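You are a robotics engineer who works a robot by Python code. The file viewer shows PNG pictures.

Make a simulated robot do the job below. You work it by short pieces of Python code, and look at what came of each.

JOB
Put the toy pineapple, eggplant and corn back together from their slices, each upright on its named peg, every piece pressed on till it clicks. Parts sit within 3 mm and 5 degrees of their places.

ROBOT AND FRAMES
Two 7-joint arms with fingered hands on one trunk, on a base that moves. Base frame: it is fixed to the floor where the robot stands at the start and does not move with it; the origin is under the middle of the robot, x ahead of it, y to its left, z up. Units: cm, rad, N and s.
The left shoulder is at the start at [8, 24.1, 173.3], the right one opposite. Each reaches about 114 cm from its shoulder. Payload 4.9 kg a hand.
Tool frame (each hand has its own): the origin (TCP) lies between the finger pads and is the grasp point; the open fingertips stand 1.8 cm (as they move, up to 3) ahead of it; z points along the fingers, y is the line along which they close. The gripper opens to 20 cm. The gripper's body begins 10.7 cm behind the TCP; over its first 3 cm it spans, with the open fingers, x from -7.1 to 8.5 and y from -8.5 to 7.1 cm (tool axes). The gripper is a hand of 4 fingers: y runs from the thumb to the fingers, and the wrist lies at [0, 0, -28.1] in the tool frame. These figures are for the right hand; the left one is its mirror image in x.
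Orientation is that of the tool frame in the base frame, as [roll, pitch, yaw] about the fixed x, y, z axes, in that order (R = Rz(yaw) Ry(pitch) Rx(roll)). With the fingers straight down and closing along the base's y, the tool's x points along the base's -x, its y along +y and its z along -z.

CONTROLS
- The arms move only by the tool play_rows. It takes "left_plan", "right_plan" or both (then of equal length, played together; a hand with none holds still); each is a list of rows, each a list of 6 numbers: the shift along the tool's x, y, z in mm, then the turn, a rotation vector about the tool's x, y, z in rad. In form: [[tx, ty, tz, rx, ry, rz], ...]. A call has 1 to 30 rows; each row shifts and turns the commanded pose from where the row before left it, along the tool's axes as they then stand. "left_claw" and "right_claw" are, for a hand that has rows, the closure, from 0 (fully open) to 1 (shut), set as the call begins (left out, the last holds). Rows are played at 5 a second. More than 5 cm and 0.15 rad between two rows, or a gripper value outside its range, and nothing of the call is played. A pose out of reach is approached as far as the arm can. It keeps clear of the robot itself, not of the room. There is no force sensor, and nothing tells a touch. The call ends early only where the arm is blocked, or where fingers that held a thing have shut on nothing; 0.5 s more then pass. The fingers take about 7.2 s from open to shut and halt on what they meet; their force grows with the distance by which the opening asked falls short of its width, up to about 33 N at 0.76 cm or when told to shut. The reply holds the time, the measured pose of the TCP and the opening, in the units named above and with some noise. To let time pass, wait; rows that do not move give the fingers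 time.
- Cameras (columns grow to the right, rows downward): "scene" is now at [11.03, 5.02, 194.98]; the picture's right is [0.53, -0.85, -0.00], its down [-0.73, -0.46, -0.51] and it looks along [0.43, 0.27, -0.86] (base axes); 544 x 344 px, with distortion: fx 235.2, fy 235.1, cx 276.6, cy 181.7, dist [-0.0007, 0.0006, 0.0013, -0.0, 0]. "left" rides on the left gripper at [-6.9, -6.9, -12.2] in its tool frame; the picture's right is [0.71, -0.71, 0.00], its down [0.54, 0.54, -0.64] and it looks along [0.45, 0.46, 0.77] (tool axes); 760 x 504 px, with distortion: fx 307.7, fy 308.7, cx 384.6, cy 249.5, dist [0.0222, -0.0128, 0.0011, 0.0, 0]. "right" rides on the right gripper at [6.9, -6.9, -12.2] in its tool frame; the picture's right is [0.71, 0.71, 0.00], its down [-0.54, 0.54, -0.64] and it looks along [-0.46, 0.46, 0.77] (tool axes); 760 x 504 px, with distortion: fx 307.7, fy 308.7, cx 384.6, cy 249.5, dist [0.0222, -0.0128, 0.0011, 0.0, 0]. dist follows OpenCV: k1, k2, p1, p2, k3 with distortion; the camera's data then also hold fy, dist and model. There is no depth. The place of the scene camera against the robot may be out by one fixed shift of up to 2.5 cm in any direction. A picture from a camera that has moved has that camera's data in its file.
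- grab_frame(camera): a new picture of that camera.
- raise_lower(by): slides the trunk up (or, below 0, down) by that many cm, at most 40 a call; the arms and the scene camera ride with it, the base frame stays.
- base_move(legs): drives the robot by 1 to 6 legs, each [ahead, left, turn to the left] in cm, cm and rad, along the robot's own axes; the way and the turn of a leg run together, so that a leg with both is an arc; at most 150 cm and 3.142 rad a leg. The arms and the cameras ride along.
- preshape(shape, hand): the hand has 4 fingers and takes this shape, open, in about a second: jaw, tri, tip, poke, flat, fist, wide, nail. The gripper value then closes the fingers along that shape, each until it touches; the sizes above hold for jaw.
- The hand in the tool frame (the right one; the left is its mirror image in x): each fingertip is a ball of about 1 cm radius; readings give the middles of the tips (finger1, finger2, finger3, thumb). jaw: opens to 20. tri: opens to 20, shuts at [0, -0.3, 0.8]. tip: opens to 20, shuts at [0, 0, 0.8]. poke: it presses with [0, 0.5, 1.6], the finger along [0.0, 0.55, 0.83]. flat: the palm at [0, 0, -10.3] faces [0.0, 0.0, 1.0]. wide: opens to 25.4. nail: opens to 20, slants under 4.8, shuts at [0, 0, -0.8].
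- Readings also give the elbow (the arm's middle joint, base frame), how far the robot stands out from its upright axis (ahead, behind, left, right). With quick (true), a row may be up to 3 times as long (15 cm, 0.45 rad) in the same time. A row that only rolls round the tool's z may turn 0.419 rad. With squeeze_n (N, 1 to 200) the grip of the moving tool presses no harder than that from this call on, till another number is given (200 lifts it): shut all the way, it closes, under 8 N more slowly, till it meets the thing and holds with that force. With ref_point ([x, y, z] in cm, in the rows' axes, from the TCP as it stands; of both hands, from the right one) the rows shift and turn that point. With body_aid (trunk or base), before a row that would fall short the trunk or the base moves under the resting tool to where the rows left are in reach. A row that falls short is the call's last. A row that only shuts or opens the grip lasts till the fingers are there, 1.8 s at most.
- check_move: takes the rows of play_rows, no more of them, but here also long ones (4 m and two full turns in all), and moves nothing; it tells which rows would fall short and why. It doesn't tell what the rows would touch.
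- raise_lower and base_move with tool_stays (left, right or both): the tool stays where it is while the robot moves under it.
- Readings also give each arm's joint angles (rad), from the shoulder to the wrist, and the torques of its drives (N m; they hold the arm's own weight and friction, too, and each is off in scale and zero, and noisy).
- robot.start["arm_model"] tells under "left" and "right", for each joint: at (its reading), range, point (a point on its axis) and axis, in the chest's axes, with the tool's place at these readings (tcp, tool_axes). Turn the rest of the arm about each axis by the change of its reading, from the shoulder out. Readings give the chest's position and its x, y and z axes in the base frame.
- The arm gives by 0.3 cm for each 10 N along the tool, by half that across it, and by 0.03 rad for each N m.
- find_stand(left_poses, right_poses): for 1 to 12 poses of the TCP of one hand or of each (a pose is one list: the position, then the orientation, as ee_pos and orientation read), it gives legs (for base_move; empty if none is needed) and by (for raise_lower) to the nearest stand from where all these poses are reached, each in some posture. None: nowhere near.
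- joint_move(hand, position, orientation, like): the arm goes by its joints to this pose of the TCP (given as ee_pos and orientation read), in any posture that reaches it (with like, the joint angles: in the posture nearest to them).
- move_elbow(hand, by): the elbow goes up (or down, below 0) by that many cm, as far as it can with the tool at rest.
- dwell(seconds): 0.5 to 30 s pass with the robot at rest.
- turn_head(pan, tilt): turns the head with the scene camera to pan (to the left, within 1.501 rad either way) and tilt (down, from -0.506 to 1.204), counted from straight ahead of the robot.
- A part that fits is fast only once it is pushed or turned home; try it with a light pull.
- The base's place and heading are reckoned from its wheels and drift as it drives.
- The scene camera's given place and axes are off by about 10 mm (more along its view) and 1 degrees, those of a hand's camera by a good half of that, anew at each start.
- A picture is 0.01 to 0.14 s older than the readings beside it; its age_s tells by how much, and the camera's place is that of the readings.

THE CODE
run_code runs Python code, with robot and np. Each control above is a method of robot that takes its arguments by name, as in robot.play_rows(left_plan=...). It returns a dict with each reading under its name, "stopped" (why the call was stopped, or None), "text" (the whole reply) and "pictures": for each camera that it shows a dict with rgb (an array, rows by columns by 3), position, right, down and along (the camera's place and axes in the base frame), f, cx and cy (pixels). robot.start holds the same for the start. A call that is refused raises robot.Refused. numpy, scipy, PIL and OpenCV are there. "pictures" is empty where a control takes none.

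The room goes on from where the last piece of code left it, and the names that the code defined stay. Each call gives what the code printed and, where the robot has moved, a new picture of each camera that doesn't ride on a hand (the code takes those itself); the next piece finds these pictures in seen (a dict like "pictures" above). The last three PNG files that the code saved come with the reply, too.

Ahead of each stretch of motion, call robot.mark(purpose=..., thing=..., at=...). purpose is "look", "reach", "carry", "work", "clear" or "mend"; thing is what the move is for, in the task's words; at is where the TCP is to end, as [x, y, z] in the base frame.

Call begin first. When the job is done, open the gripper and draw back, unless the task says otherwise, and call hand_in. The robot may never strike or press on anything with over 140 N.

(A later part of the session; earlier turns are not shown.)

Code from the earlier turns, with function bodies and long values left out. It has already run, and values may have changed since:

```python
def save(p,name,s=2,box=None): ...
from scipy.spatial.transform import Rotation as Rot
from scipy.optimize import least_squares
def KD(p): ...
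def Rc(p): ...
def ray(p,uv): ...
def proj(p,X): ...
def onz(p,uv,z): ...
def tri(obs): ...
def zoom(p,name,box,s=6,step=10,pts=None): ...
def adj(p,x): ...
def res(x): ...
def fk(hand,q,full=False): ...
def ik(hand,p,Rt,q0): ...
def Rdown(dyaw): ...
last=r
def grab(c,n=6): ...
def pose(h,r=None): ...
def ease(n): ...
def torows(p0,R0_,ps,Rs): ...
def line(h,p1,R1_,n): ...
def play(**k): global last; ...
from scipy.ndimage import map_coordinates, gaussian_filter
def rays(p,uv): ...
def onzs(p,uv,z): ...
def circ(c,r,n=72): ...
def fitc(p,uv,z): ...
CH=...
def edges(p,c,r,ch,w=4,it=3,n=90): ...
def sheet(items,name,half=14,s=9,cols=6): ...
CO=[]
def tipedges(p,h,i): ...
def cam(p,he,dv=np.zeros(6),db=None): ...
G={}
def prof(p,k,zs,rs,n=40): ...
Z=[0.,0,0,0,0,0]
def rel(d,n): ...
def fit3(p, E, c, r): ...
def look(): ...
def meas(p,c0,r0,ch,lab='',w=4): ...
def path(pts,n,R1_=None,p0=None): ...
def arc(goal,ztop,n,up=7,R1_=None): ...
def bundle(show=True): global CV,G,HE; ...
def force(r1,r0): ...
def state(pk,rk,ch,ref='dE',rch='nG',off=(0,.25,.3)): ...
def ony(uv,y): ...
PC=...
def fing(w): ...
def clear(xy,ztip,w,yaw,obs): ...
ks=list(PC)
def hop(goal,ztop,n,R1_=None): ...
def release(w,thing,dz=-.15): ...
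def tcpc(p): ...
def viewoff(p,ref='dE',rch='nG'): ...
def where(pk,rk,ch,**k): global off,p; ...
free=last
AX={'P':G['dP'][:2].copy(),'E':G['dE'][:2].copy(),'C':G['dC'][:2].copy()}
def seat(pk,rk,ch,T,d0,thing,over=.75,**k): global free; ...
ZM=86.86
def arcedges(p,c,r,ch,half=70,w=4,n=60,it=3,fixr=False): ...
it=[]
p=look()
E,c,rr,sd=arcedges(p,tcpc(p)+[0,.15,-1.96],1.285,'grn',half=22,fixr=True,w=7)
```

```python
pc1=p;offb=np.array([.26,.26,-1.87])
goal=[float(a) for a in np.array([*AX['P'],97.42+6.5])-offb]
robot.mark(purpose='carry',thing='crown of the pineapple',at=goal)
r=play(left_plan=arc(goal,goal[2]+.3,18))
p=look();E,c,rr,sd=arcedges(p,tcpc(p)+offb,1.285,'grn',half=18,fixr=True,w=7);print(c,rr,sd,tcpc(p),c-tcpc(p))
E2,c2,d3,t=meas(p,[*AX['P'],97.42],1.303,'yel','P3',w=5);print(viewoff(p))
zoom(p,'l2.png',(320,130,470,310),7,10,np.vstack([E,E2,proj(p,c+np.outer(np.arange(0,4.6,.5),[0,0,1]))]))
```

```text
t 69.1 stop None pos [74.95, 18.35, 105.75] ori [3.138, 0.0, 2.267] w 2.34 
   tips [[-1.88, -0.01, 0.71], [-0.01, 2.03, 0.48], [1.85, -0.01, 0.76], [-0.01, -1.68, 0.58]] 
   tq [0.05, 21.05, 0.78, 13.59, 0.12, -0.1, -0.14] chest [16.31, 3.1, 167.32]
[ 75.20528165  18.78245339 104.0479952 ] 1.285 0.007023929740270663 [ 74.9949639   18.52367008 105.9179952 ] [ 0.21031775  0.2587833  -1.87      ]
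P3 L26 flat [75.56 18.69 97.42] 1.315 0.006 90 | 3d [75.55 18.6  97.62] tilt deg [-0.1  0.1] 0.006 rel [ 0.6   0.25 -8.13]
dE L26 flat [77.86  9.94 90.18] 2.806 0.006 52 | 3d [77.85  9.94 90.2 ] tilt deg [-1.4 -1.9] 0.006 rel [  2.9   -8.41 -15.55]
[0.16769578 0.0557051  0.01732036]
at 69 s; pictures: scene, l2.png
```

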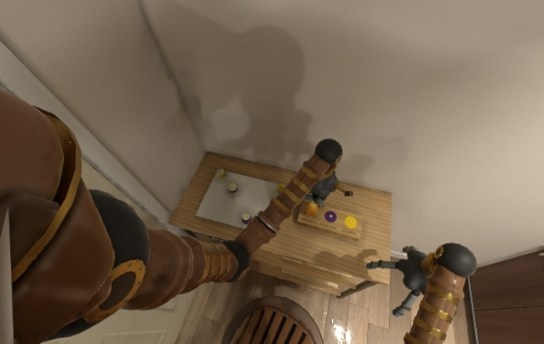

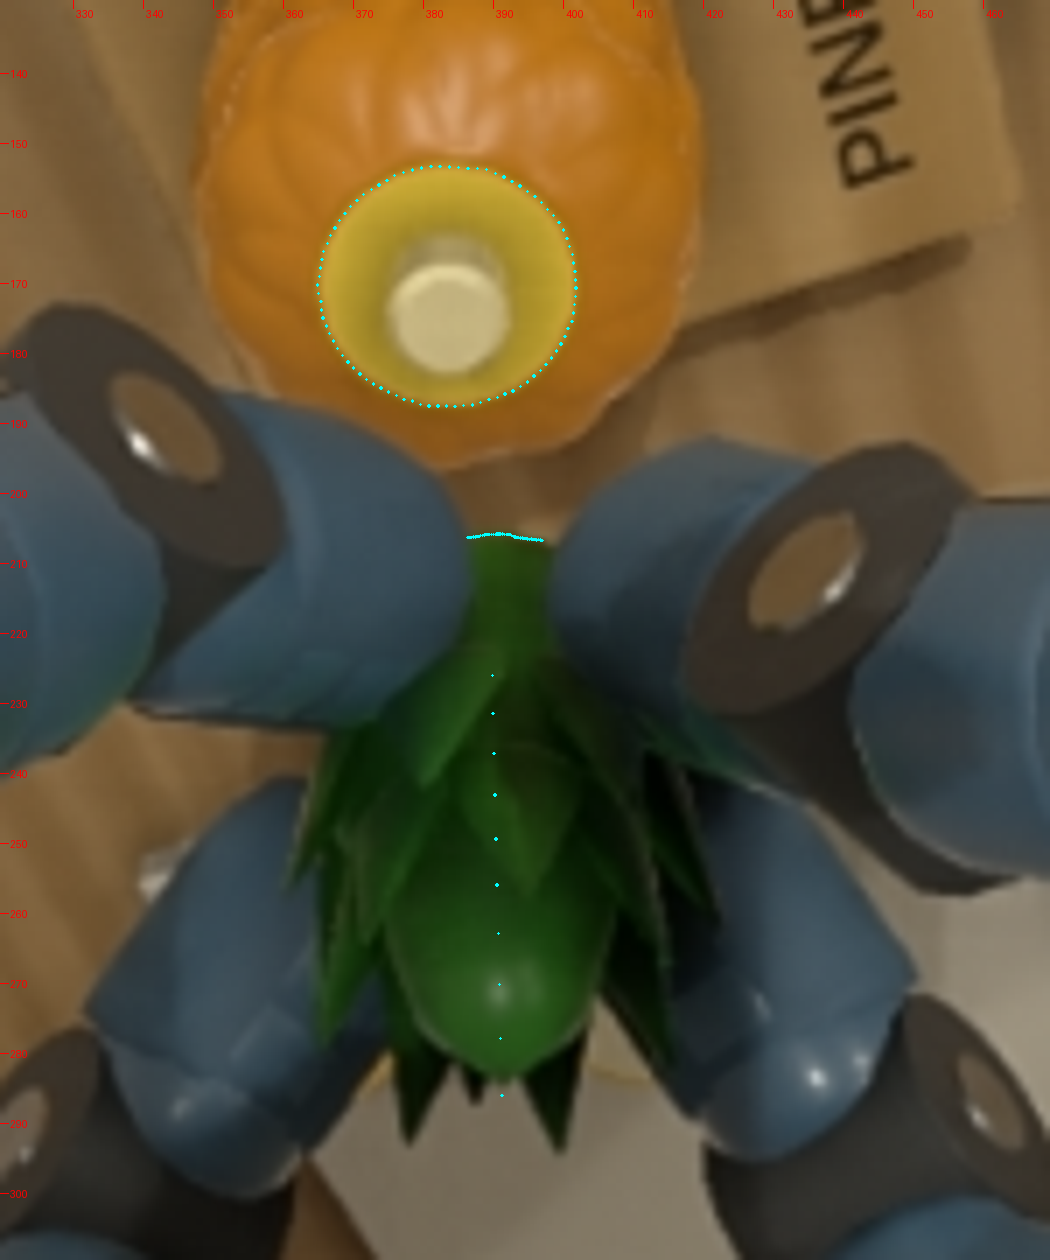

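```python
where_face=where
def where_base(pk,rk,ch,**k):
    global offb,p,E
    p=look();T_=tcpc(p);E,c,rr,sd=arcedges(p,T_+offb,rk,ch,half=HALF,fixr=True,w=8)
    u=p['along'].copy();u[2]=0;u/=np.linalg.norm(u);d=c-p['position']
    c=p['position']+d*((T_+offb-p['position'])@u)/(d@u);offb=c-T_;m=c-viewoff(p,**k)
    print('  base in model frame',m.round(3),'in hand',offb.round(2),len(E),round(sd,3),'F',force(last,free).round(1));return m,np.zeros(2)
where=where_base;HALF=18;offb=np.array([.21,.24,-1.84])
seat('P4',1.285,'grn',np.array([*AX['P'],97.42]),np.array([.345,-.11,-5.4]),'crown of the pineapple')
zoom(p,'l2.png',(320,130,470,310),6,10,E)
```

```text
t 70.6 stop None pos [75.26, 18.32, 100.42] ori [3.138, 0.0, 2.267] w 2.34 
   tips [[-1.88, -0.01, 0.71], [-0.01, 2.03, 0.48], [1.85, -0.01, 0.76], [-0.01, -1.68, 0.58]] 
   tq [0.83, 21.23, 0.6, 13.84, -0.05, -0.09, -0.06] chest [16.32, 3.1, 167.32]
dE L27 flat [77.91  9.87 90.18] 2.803 0.005 55 | 3d [77.9   9.87 90.17] tilt deg [-1.4 -0.9] 0.004 rel [  2.64  -8.45 -10.25]
  base in model frame [75.244 18.582 98.656] in hand [ 0.13  0.25 -1.82] 46 0.012 F [-0. -0. -0.]
to go [ 0.13811418 -0.00551684 -1.23608028]
t 72.2 stop None pos [75.36, 18.31, 99.21] ori [3.138, -0.001, 2.267] w 2.35 
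   tips [[-1.88, -0.01, 0.71], [-0.01, 2.03, 0.48], [1.87, 0.02, 0.74], [-0.01, -1.68, 0.58]] 
   tq [0.92, 17.15, 0.29, 7.61, -0.09, 1.94, -0.01] chest [16.14, 3.0, 167.31]
dE L28 flat [77.78  9.84 90.18] 2.785 0.004 55 | 3d [77.79  9.84 90.08] tilt deg [-0.3 -0.3] 0.004 rel [ 2.43 -8.47 -9.13]
  base in model frame [75.409 18.615 97.392] in hand [ 0.16  0.24 -1.79] 42 0.008 F [-7.4  1.3 18.4]
left [-0.02664783 -0.03841014  0.02795708]
t 73.2 stop None pos [75.56, 18.34, 99.3] ori [-3.14, 0.0, 2.268] w 2.36 
   tips [[-1.88, -0.01, 0.71], [-0.01, 2.03, 0.48], [1.94, 0.16, 0.72], [-0.01, -1.68, 0.58]] 
   tq [0.28, 25.3, 0.2, 17.25, 0.0, 0.09, -0.13] chest [16.5, 2.93, 167.35]
dE L29 flat [77.94  9.36 90.18] 3.272 0.03 26 | 3d [77.46  8.95 94.76] tilt deg [16.8 -3.9] 0.019 rel [ 1.9  -9.39 -4.54]
  base in model frame [75.901 19.169 94.496] in hand [ 0.17  0.24 -1.81] 47 0.006 F [-0.4  0.7 -7.6]
pull moved [ 0.49172165  0.55383164 -2.89558302]
at 73 s; pictures: scene, l.png, l2.png
```

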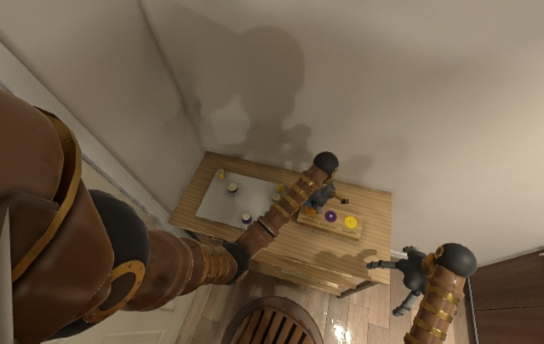

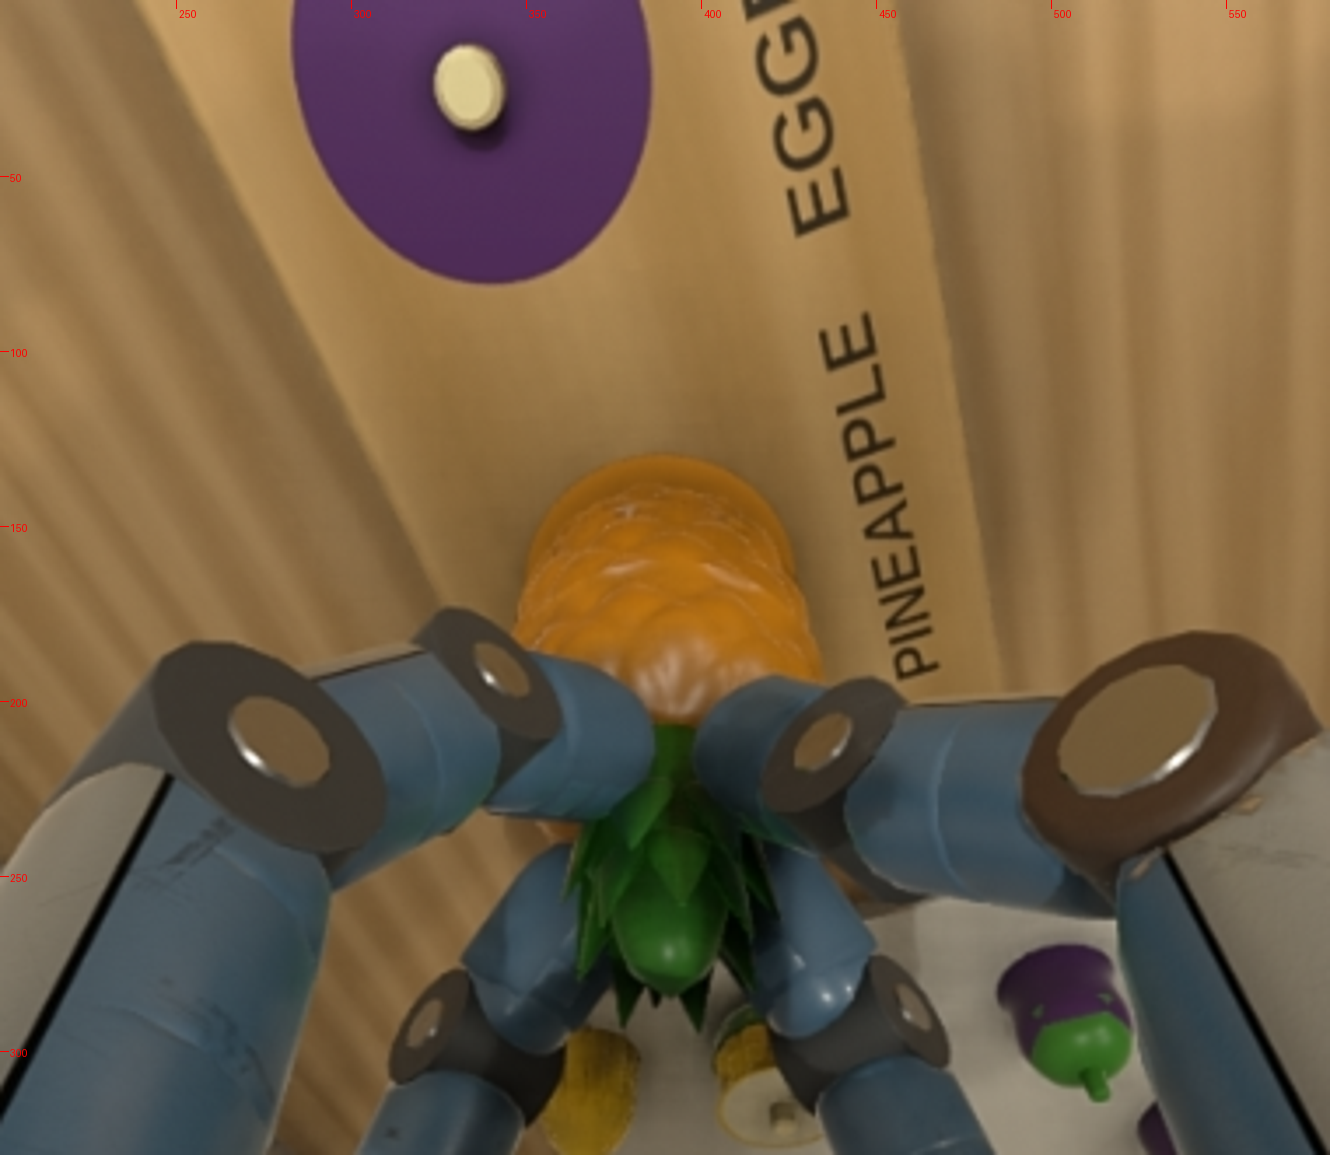

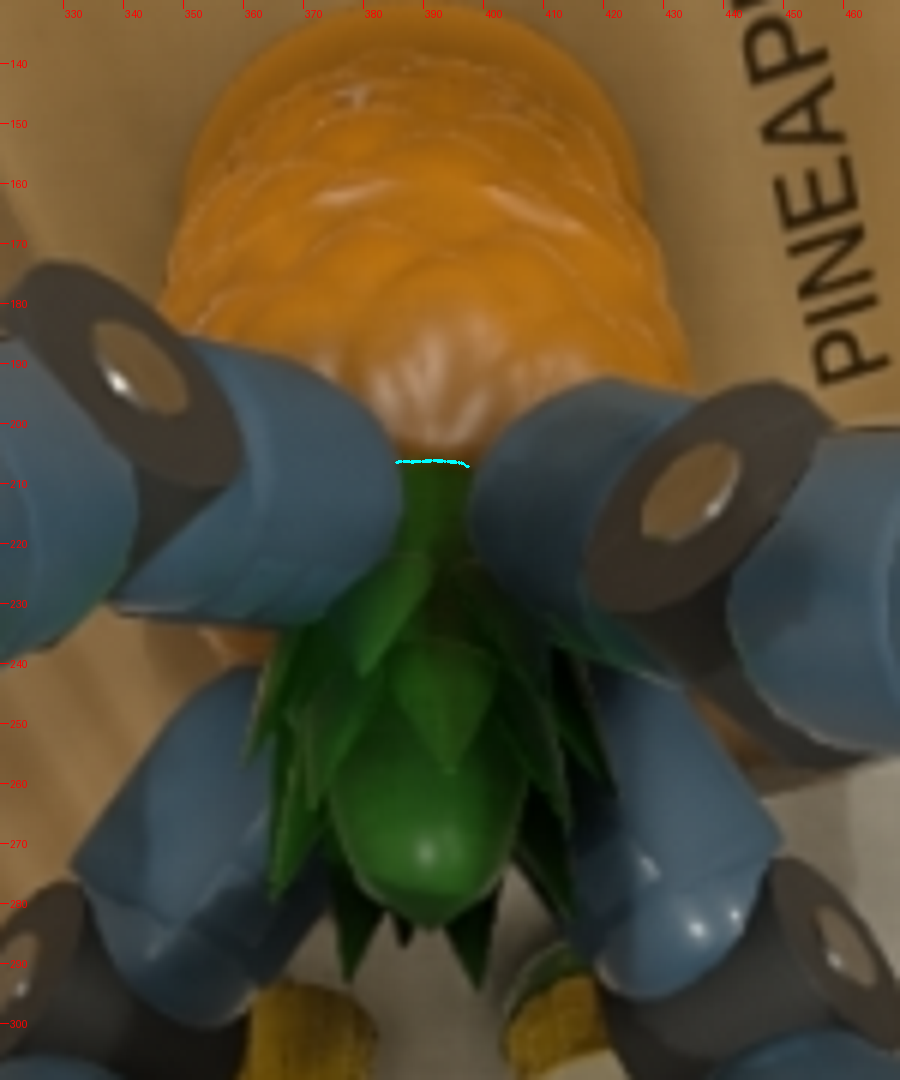

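```python
def viewoff(p,ref='dE',rch='nG'):
    E3,c,_,t=meas(p,G[ref][:3],G[ref][3],rch,ref,w=12);rr=fitc(p,E3,c[2])[1]
    cr=p['position']+(c-p['position'])*(G[ref][3]+.005)/rr
    return cr-G[ref][:3]
print(tcpc(p)+offb-viewoff(p))
ZB=90.18
OB={k:PC[k] for k in ks[3:]}
OB['pine']=(*AX['P'],2.95,97.4);OB['crown']=(*AX['P'],1.7,101.9)
def pathclear(rows,w,skip=(),held=None):
    P_,R_=pose('left');obs={k:v for k,v in OB.items() if k not in skip};best=(99,);bh=(99,)
    for i,rw in enumerate(rows):
        for j in range(4):
            X=P_+R_@np.array(rw[:3])/10*(j+1)/4;yaw=np.degrees(np.arctan2(-R_[1,0],-R_[0,0]))
            d=clear(X[:2],X[2]-.75,w,yaw,obs)
            if d[0]<best[0]:best=(*d,i)
            if held:
                for k,(x,y,r,z) in obs.items():
                    e=np.hypot(max(np.hypot(X[0]-x,X[1]-y)-r-held[0],0),max(X[2]-held[1]-z,0))
                    if e<bh[0]:bh=(round(float(e),1),k,i)
        P_=X;R_=R_@Rot.from_rotvec(rw[3:]).as_matrix()
    print('clear',best,bh,'max step',np.abs(np.linalg.norm(np.array(rows)[:,:3],axis=1)).max().round(0));return min(best[0],bh[0])
goal=[66.9,56.9,89.55];rows=hop(goal,103,22,Rdown(-30));pathclear(rows,6.6)
sheet([('E1',CV['L3'],proj(CV['L3'],G['E1'][:3]-[0,0,1.6])[0],prof(CV['L3'],'E1',ZM+np.array([0,1,2,3.27]),[1.5,2.35,2.55,2.45],30)),
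('E2',CV['L2'],proj(CV['L2'],G['E2'][:3]-[0,0,1.6])[0],prof(CV['L2'],'E2',ZM+np.array([0,1.6,3.35]),[2.45,2.2,1.83],30))],'c.png',48,7)
```

```text
dE L29 flat [78.03  9.84 90.18] 2.811 0.005 55 | 3d [78.02  9.83 90.28] tilt deg [-0.1 -0.6] 0.005 rel [ 2.46 -8.51 -9.02]
[75.4298278  18.59466408 97.45374595]
clear (-0.4, 'crown', 4) (99,) max step 37.0
at 73 s; pictures: c.png
```

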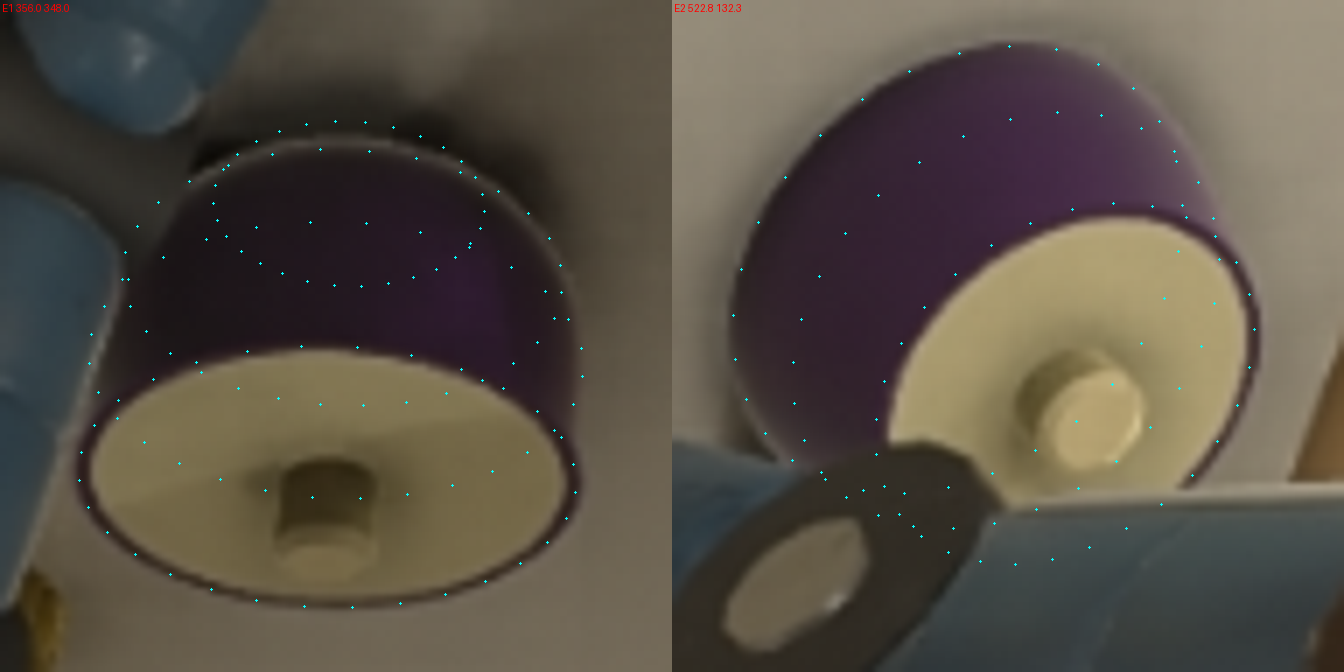

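```python
where=where_face
release(4.4,'crown of the pineapple')
goal=[66.9,56.9,89.8];rows=hop(goal,106,23,Rdown(-30))
if last['left_grip_width']>4 and pathclear(rows,5)>.3:
    robot.mark(purpose='reach',thing='bottom slice of the eggplant',at=goal)
    r=play(left_plan=rows,left_claw=1-6.6/20)
    p=look();E,c,c3,t=meas(p,G['E1'][:3],G['E1'][3],'G','E1',w=7);off=c3-tcpc(p);print(off,tcpc(p))
    zoom(p,'l.png',(0,0,760,504),2,50,E)
```

```text
t 74.3 stop None pos [75.55, 18.31, 99.42] ori [3.138, 0.003, 2.267] w 4.65 
   tips [[-3.13, 0.04, 0.78], [-0.02, 3.49, 0.77], [3.11, 0.01, 0.79], [-0.03, -3.05, 0.84]] 
   tq [0.0, 21.0, 0.66, 13.12, 0.11, 0.04, -0.03] chest [16.47, 3.02, 167.32]
clear (-0.2, 'E1', 20) (99,) max step 39.0
at 74 s; pictures: scene
```

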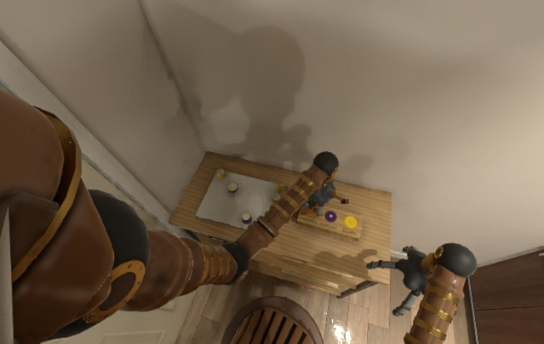

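```python
if pathclear(rows,6.6)>.3 and pathclear(rows,4.6,skip=('E1',))>.3:
    robot.mark(purpose='reach',thing='bottom slice of the eggplant',at=goal)
    r=play(left_plan=rows,left_claw=1-6.6/20)
    p=look();E,c,c3,t=meas(p,G['E1'][:3],G['E1'][3],'G','E1',w=7);off=c3-tcpc(p);print(off,tcpc(p))
    zoom(p,'l.png',(0,0,760,504),2,50,E)
```

```text
clear (0.6, 'E1', 20) (99,) max step 39.0
clear (0.2, 'crown', 0) (99,) max step 39.0
at 74 s; pictures: none, as the robot has not moved
```

```python
robot.mark(purpose='reach',thing='bottom slice of the eggplant',at=goal)
r=play(left_plan=rows,left_claw=1-6.6/20)
p=look();E,c,c3,t=meas(p,G['E1'][:3],G['E1'][3],'G','E1',w=7);off=c3-tcpc(p);print(off,tcpc(p))
zoom(p,'l.png',(0,0,760,504),2,50,E)
```

```text
t 80.0 stop None pos [66.8, 56.91, 89.69] ori [3.141, -0.002, 2.616] w 6.66 
   tips [[-4.33, 0.01, 0.8], [-0.01, 4.27, 0.77], [4.26, 0.0, 0.81], [-0.06, -4.3, 0.82]] 
   tq [0.35, 22.41, -0.09, 14.41, 0.1, 0.01, 0.0] chest [16.41, 3.18, 167.26]
E1 L30 flat [66.89 57.01 90.11] 2.341 0.005 90 | 3d [66.9  56.95 90.18] tilt deg [-0.1  0.1] 0.005 rel [0.1  0.04 0.49]
[0.17899342 0.17603017 0.46643657] [66.72478889 56.77404849 89.71739187]
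at 80 s; pictures: scene, l.png
```

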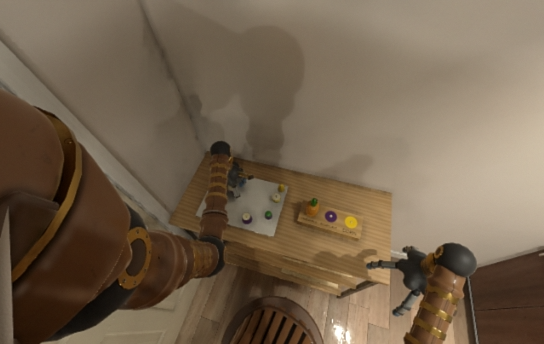

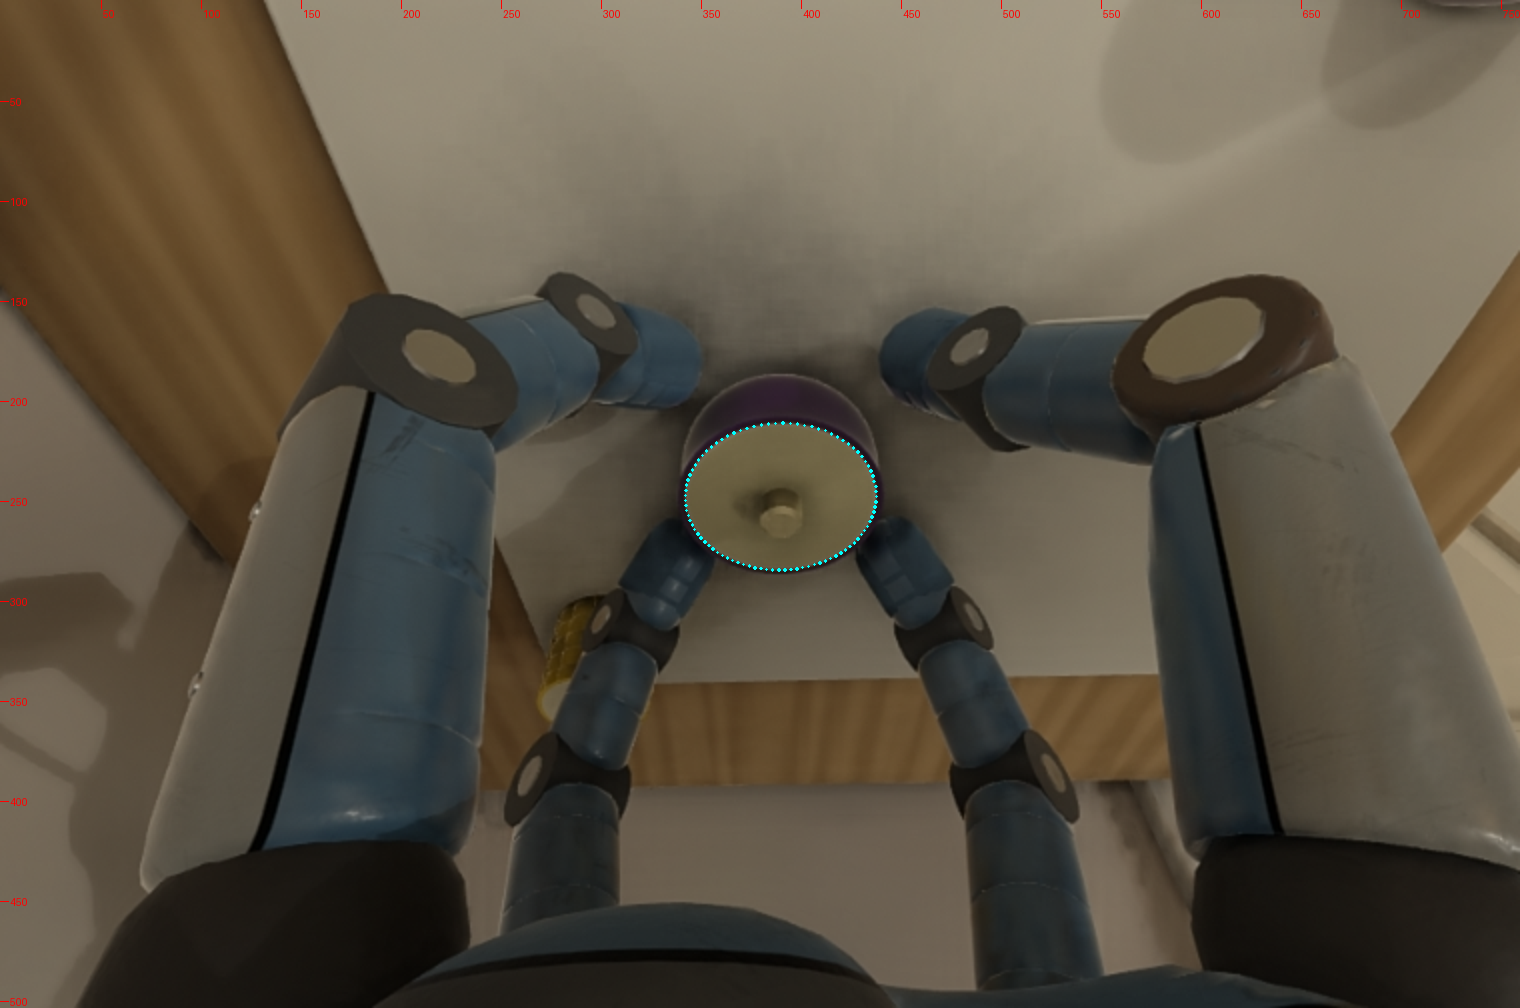

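```python
CO.append((p['name'],'E1',E));OB.pop('E1')
r=play(left_plan=rel([off[0]+.02,off[1]-.14,.1],1)+[Z]*5,left_claw=1)
p=look();E,c,c3,t=meas(p,c3,G['E1'][3],'G','E1',w=7);off=c3-tcpc(p);print('in hand',off)
goal=[float(a) for a in np.array([*AX['E'],100.6])-off];rows=hop(goal,107.5,23)
if last['left_grip_width']>4 and np.abs(t).max()<.03 and pathclear(rows,4.6,held=(2.5,3.0))>1:
    robot.mark(purpose='carry',thing='bottom slice of the eggplant',at=goal)
    r=play(left_plan=rows)
    p=look();E,c,c3,t=meas(p,tcpc(p)+off,G['E1'][3],'G','E1',w=7);off=c3-tcpc(p);print('in hand',off)
    E2,c,d3,t=meas(p,G['dE'][:3],2.8,'nG','dE',w=8);print('d',c-c3)
    CH['Y']=lambda I:I@np.array([.299,.587,.114])
    for ch in('nb','Y','G'): E3,c,_,t=meas(p,G['dC'][:3],2.8,ch,'dC',w=10)
    zoom(p,'l.png',(200,0,580,420),3,50,np.vstack([E,E2,E3]))
```

```text
t 81.4 stop None pos [66.99, 56.88, 89.93] ori [3.141, -0.002, 2.616] w 4.34 
   tips [[-2.96, -0.01, 0.8], [0.03, 3.07, 0.78], [3.28, -0.01, 0.75], [0.07, -3.13, 0.77]] 
   tq [0.37, 22.26, 0.31, 14.15, 0.15, -0.14, -0.14] chest [16.41, 3.18, 167.26]
E1 L31 flat [66.73 57.06 90.18] 2.342 0.012 90 | 3d [66.76 56.95 90.31] tilt deg [-0.8  0.4] 0.005 rel [-0.23  0.07  0.38]
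in hand [-0.12780663  0.1243239   0.50860488]
clear (2.7, 'C2', 0) (2.4, 'crown', 17) max step 46.0
t 86.9 stop None pos [77.87, 9.83, 100.2] ori [3.139, -0.002, 2.616] w 4.37 
   tips [[-2.93, -0.07, 0.73], [-0.18, 3.15, 0.9], [3.14, -0.02, 0.71], [0.0, -3.04, 0.75]] 
   tq [0.81, 24.33, 1.48, 14.66, 0.05, -0.06, 0.05] chest [16.45, 2.93, 167.31]
E1 L32 flat [ 77.76  10.02 100.74] 2.327 0.007 89 | 3d [ 77.76   9.99 100.77] tilt deg [-0.4  0.1] 0.005 rel [-0.11  0.16  0.57]
in hand [-0.10259614  0.14764544  0.53696729]
dE L32 flat [77.83  9.96 90.18] 2.802 0.006 73 | 3d [77.83  9.95 90.21] tilt deg [-0.   0.2] 0.006 rel [-0.04  0.12 -9.99]
d [  0.06610103  -0.03557242 -10.58510413]
dC L32 flat [80.05  1.26 90.18] 2.728 0.049 47 | 3d [80.11  0.8  92.86] tilt deg [-27.8 -11.8] 0.036 rel [ 2.24 -9.03 -7.34]
dC L32 flat [80.08  1.19 90.18] 2.823 0.005 47 | 3d [80.07  1.24 90.33] tilt deg [-1.7  4.8] 0.005 rel [ 2.2  -8.59 -9.87]
dC L32 flat [80.08  1.19 90.18] 2.822 0.005 47 | 3d [80.07  1.23 90.34] tilt deg [-1.6  4.5] 0.005 rel [ 2.2  -8.6  -9.86]
at 87 s; pictures: scene, l.png
```

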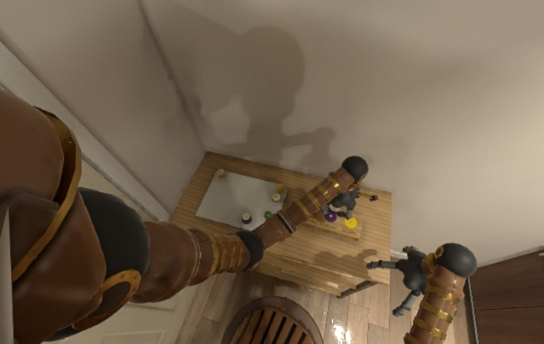

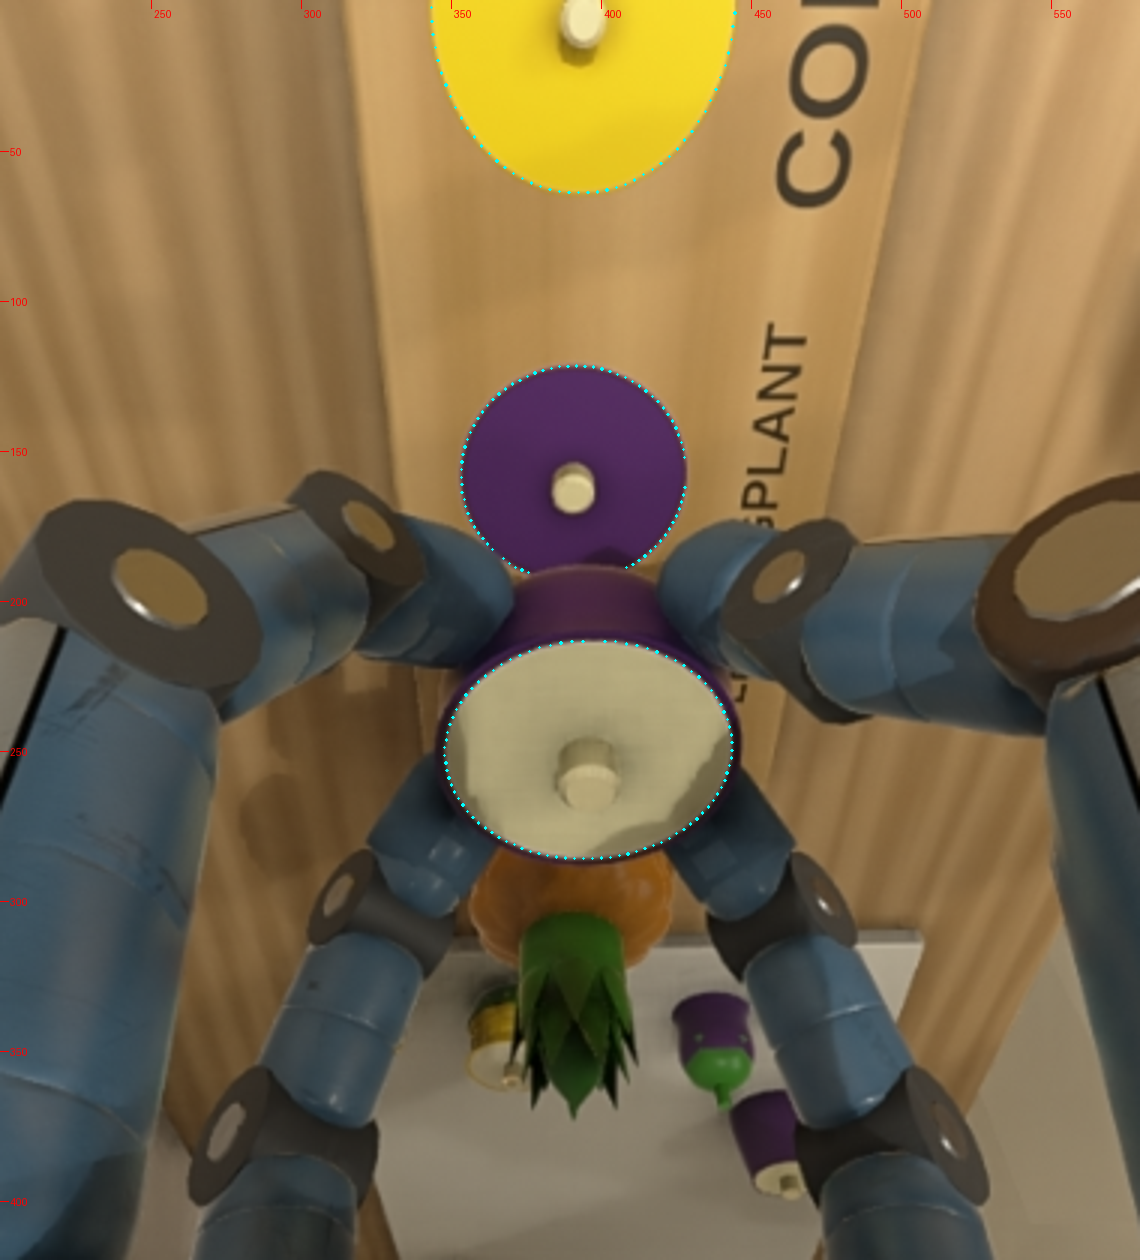

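```python
G['dC']=np.array([79.97,1.15,90.18,2.812])
seat('E1',G['E1'][3],'G',np.array([*AX['E'],ZB+3.3]),np.array([.07,-.03,-6.1]),'bottom slice of the eggplant',ref='dC',rch='Y')
q=grab('right');zoom(q,'r.png',(380,320,520,410),8)
```

```text
t 88.4 stop None pos [77.96, 9.82, 94.14] ori [3.139, -0.004, 2.616] w 4.37 
   tips [[-2.97, 0.14, 0.78], [-0.18, 3.15, 0.9], [3.11, 0.11, 0.71], [0.0, -3.04, 0.75]] 
   tq [0.15, 24.23, 1.0, 14.36, 0.17, -0.09, -0.03] chest [16.44, 2.94, 167.31]
E1 L33 flat [77.85  9.92 94.63] 2.324 0.007 88 | 3d [77.85  9.92 94.64] tilt deg [-0.1  0.3] 0.006 rel [-0.11  0.1   0.5 ]
dC L33 flat [80.12  1.09 90.18] 2.825 0.004 48 | 3d [80.1   1.07 90.31] tilt deg [-2.9 -0.9] 0.003 rel [ 2.14 -8.75 -3.83]
  piece in model frame [77.702  9.975 94.597] in hand [-0.09  0.15  0.55] F [-0. -0. -0.]
to go [-0.00875747 -0.08881464 -1.11667505]
t 89.8 stop None pos [77.94, 9.69, 92.79] ori [3.138, 0.0, 2.617] w 4.43 
   tips [[-2.94, 0.17, 0.68], [-0.06, 3.05, 0.69], [3.11, 0.11, 0.71], [0.0, -3.04, 0.75]] 
   tq [-0.29, 17.57, 0.54, 7.91, 0.25, 0.89, 0.12] chest [16.28, 3.02, 167.36]
E1 L34 flat [77.77  9.79 93.23] 2.335 0.006 90 | 3d [77.78  9.75 93.28] tilt deg [-0.1  0.1] 0.005 rel [-0.16  0.06  0.49]
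dC L34 flat [80.01  1.05 90.18] 2.783 0.004 50 | 3d [79.99  1.09 90.03] tilt deg [-1.3  2.9] 0.004 rel [ 2.05 -8.6  -2.76]
  piece in model frame [77.748  9.841 93.457] in hand [-0.08  0.15  0.6 ] F [-3.4  1.5 17.4]
left [-0.0545598   0.04498583  0.02298868]
t 90.6 stop None pos [77.95, 9.53, 92.86] ori [3.137, -0.004, 2.618] w 4.42 
   tips [[-2.96, 0.06, 0.8], [-0.16, 3.15, 0.84], [3.11, 0.11, 0.71], [0.0, -3.04, 0.75]] 
   tq [0.21, 27.26, 0.79, 16.91, 0.16, -0.36, -0.01] chest [16.51, 2.92, 167.25]
E1 L35 flat [77.82  9.88 93.46] 2.312 0.005 88 | 3d [77.8   9.94 93.39] tilt deg [0.  0.1] 0.005 rel [-0.15  0.41  0.53]
dC L35 flat [80.03  1.23 90.18] 2.807 0.004 50 | 3d [80.03  1.26 90.15] tilt deg [0.2 1.8] 0.004 rel [ 2.08 -8.27 -2.71]
  piece in model frame [77.743  9.855 93.443] in hand [-0.08  0.16  0.54] F [ 0.9 -0.3 -6.8]
pull moved [-0.00472495  0.01381124 -0.01442774]
at 91 s; pictures: scene, l.png, r.png
```

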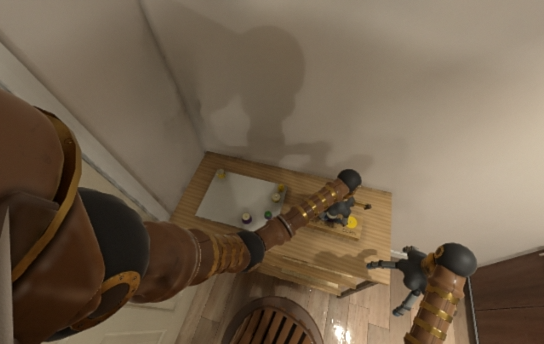

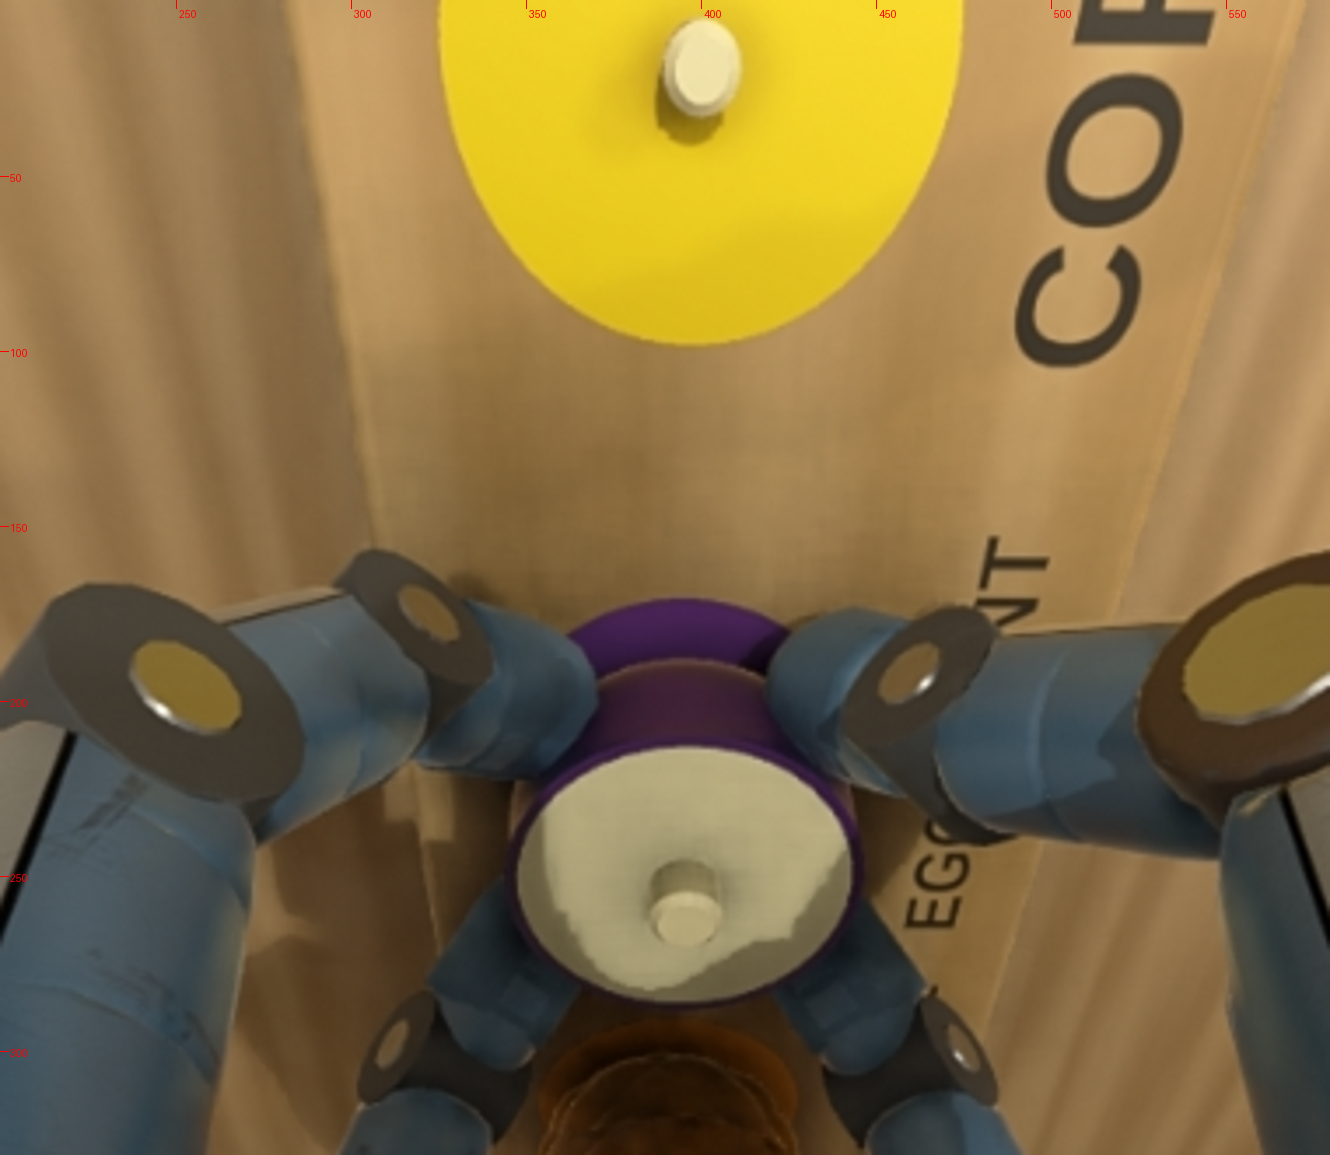

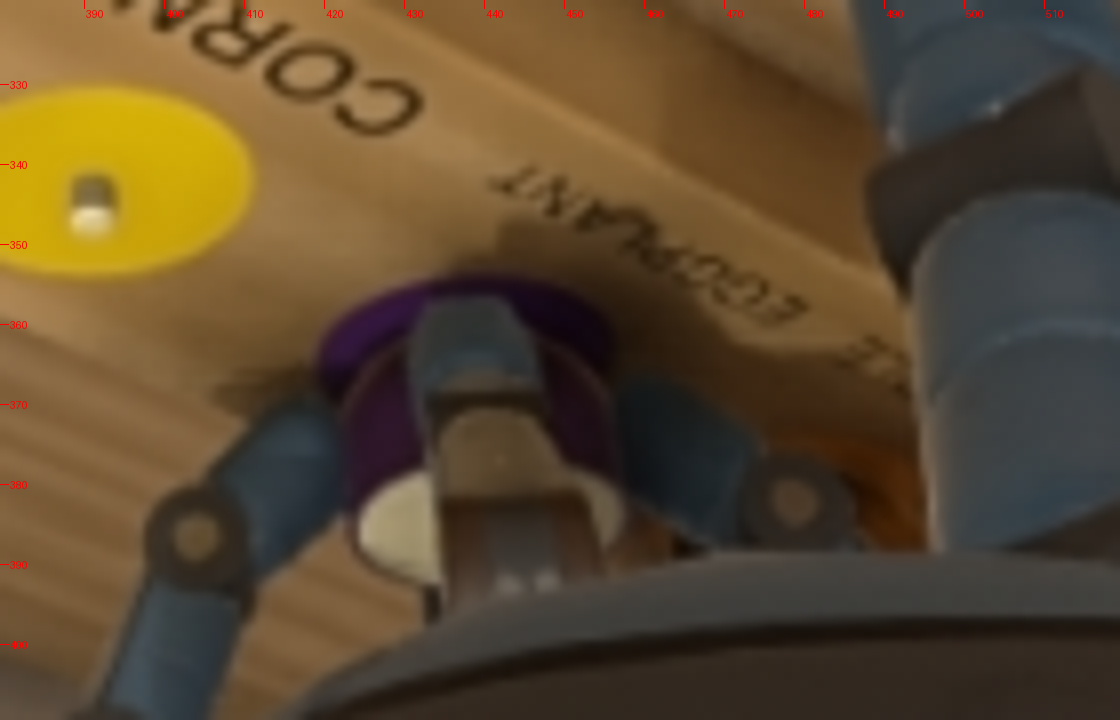

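```python
AX['E']=np.array([77.745,9.85]);OB['egg']=(*AX['E'],2.5,94.1)
release(6.5,'bottom slice of the eggplant')
goal=[57.8,42.12,89.1];rows=hop(goal,105.5,24,Rdown(-29))
if last['left_grip_width']>6.1 and pathclear(rows,6.5)>.3:
    robot.mark(purpose='reach',thing='middle slice of the eggplant',at=goal)
    r=play(left_plan=rows)
    p=look();E,c,c3,t=meas(p,G['E2'][:3],G['E2'][3],'G','E2',w=7);off=c3-tcpc(p);print(off,tcpc(p))
    zoom(p,'l.png',(0,0,760,504),2,50,E)
```

```text
t 91.7 stop None pos [77.9, 9.68, 93.03] ori [3.141, -0.003, 2.617] w 6.46 
   tips [[-4.06, 0.09, 0.78], [0.02, 4.13, 0.82], [4.22, 0.02, 0.85], [-0.03, -4.18, 0.71]] 
   tq [0.42, 24.67, 1.39, 13.94, 0.13, -0.1, -0.09] chest [16.41, 2.87, 167.18]
clear (0.5, 'egg', 0) (99,) max step 40.0
t 97.6 stop None pos [57.72, 42.09, 89.04] ori [3.14, -0.002, 2.642] w 6.56 
   tips [[-4.26, 0.16, 0.76], [-0.03, 4.15, 0.81], [4.22, 0.02, 0.85], [-0.03, -4.18, 0.71]] 
   tq [0.4, 10.42, -0.86, 13.24, 0.04, -0.12, -0.04] chest [16.25, 3.1, 167.37]
E2 L36 flat [57.74 42.16 90.3 ] 1.713 0.005 90 | 3d [57.73 42.2  90.26] tilt deg [-0.1  0.2] 0.005 rel [0.01 0.11 1.22]
[-0.01793864  0.17130849  1.2991208 ] [57.74297028 42.02759229 88.9637034 ]
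at 98 s; pictures: scene, l.png
```

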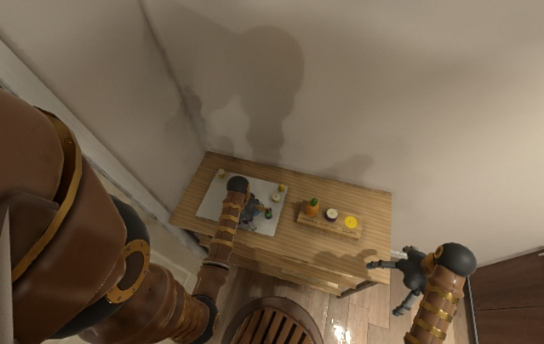

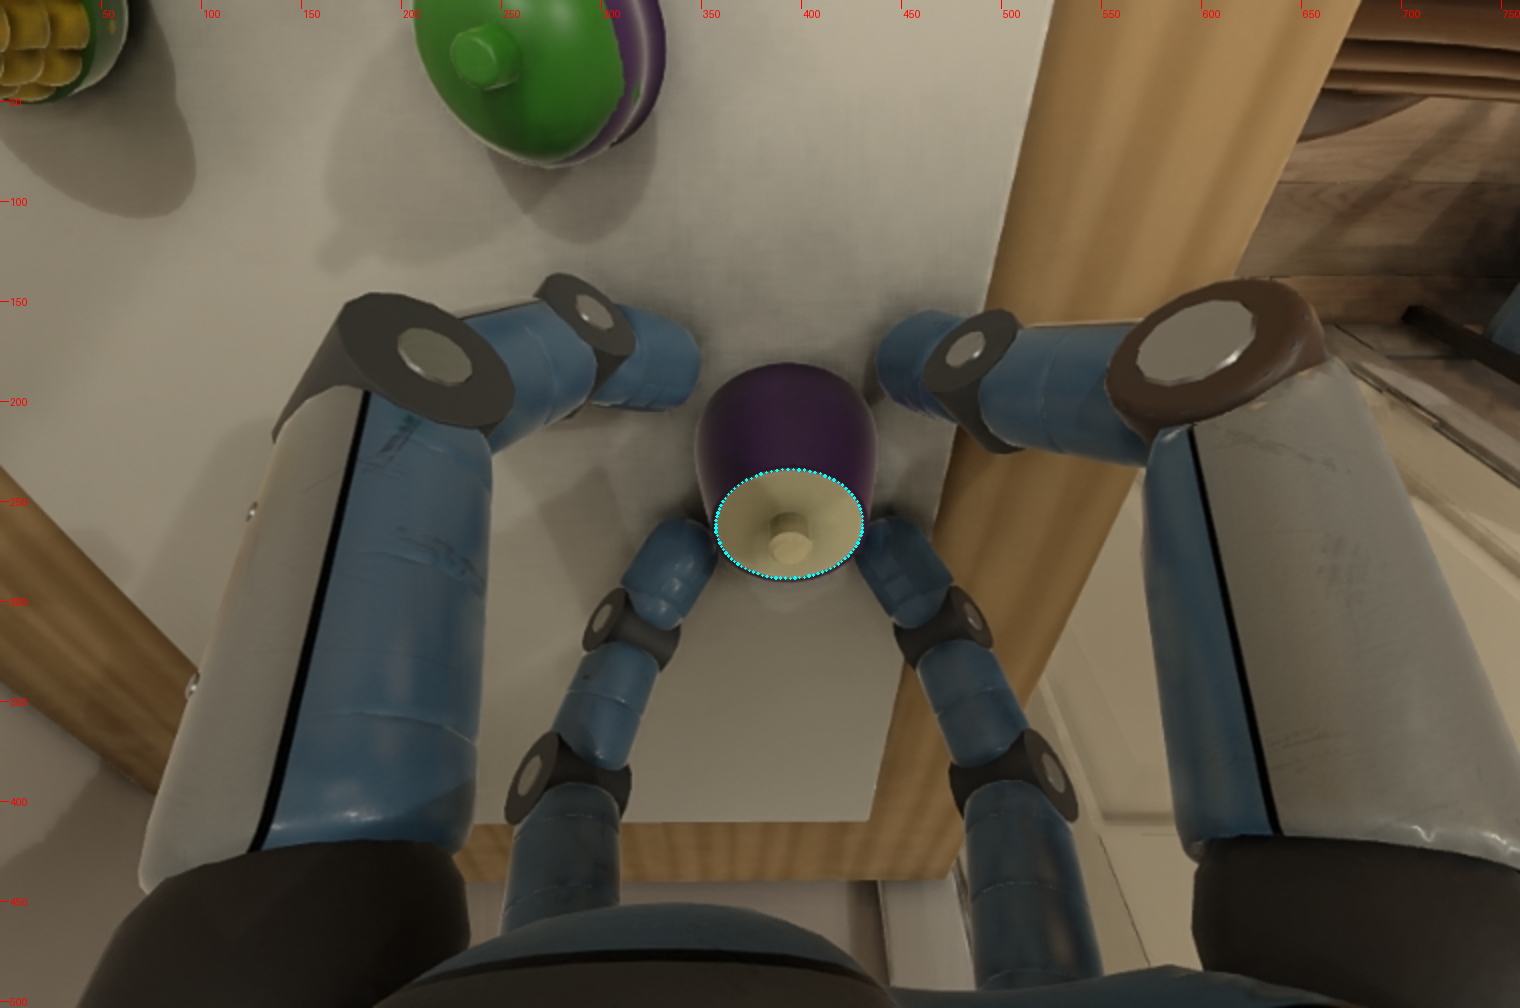

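```python
pE2=p;CO.append((p['name'],'E2',E));OB.pop('E2')
r=play(left_plan=[Z]*5,left_claw=1)
p=look();E,c,c3,t=meas(p,c3,G['E2'][3],'G','E2',w=7);off=c3-tcpc(p);print('in hand',off)
goal=[float(a) for a in np.array([*AX['E'],93.47+3.3+7])-off];rows=hop(goal,106.5,22)
if last['left_grip_width']>3.3 and np.abs(t).max()<.03 and pathclear(rows,4.2,held=(2.5,2.2))>1:
    robot.mark(purpose='carry',thing='middle slice of the eggplant',at=goal)
    r=play(left_plan=rows)
    p=look();E,c,c3,t=meas(p,tcpc(p)+off,G['E2'][3],'G','E2',w=7);off=c3-tcpc(p);print('in hand',off)
    E2,c,d3,t=meas(p,[*AX['E'],93.47],G['E1'][3],'G','E1',w=6);print('d',c-c3,d3-c3,viewoff(p,'dC','Y'))
    zoom(p,'l.png',(200,0,580,420),3,50,np.vstack([E,E2]))
```

```text
t 100.0 stop None pos [57.73, 42.09, 89.04] ori [3.14, -0.002, 2.642] w 4.07 
   tips [[-2.95, 0.04, 0.68], [-0.02, 3.05, 0.75], [2.89, 0.09, 0.81], [-0.05, -2.74, 0.63]] 
   tq [0.85, 10.18, 0.18, 13.8, 0.03, -0.11, -0.03] chest [16.26, 3.1, 167.37]
E2 L37 flat [57.87 42.39 90.26] 1.719 0.012 90 | 3d [57.89 42.34 90.32] tilt deg [0.1 1. ] 0.005 rel [0.16 0.25 1.28]
in hand [0.13452748 0.30761334 1.37204155]
clear (1.7, 'E3', 0) (2.5, 'crown', 16) max step 39.0
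t 105.3 stop None pos [77.55, 9.46, 102.43] ori [3.14, -0.002, 2.642] w 4.07 
   tips [[-2.9, 0.06, 0.65], [-0.04, 3.12, 0.68], [2.92, -0.03, 0.9], [-0.05, -2.74, 0.63]] 
   tq [-0.08, 25.71, 1.21, 14.02, 0.15, 0.03, 0.0] chest [16.52, 3.01, 167.44]
E2 L38 flat [ 77.68   9.7  103.89] 1.715 0.007 88 | 3d [ 77.68   9.7  103.89] tilt deg [-0.2  0.5] 0.005 rel [0.13 0.24 1.46]
in hand [0.10059031 0.30058286 1.3739629 ]
E1 L38 flat [77.94  9.8  93.47] 2.337 0.006 59 | 3d [77.96  9.75 93.57] tilt deg [-0.1  0.1] 0.006 rel [ 0.41  0.29 -8.86]
dC L38 flat [80.15  1.05 90.18] 2.807 0.005 48 | 3d [80.14  1.06 90.14] tilt deg [-1.2  1.4] 0.005 rel [  2.59  -8.4  -12.29]
d [  0.26524923   0.09471383 -10.41894375] [  0.27911543   0.04713846 -10.31542954] [ 0.17681137 -0.09799952 -0.08806811]
at 105 s; pictures: scene, l.png
```

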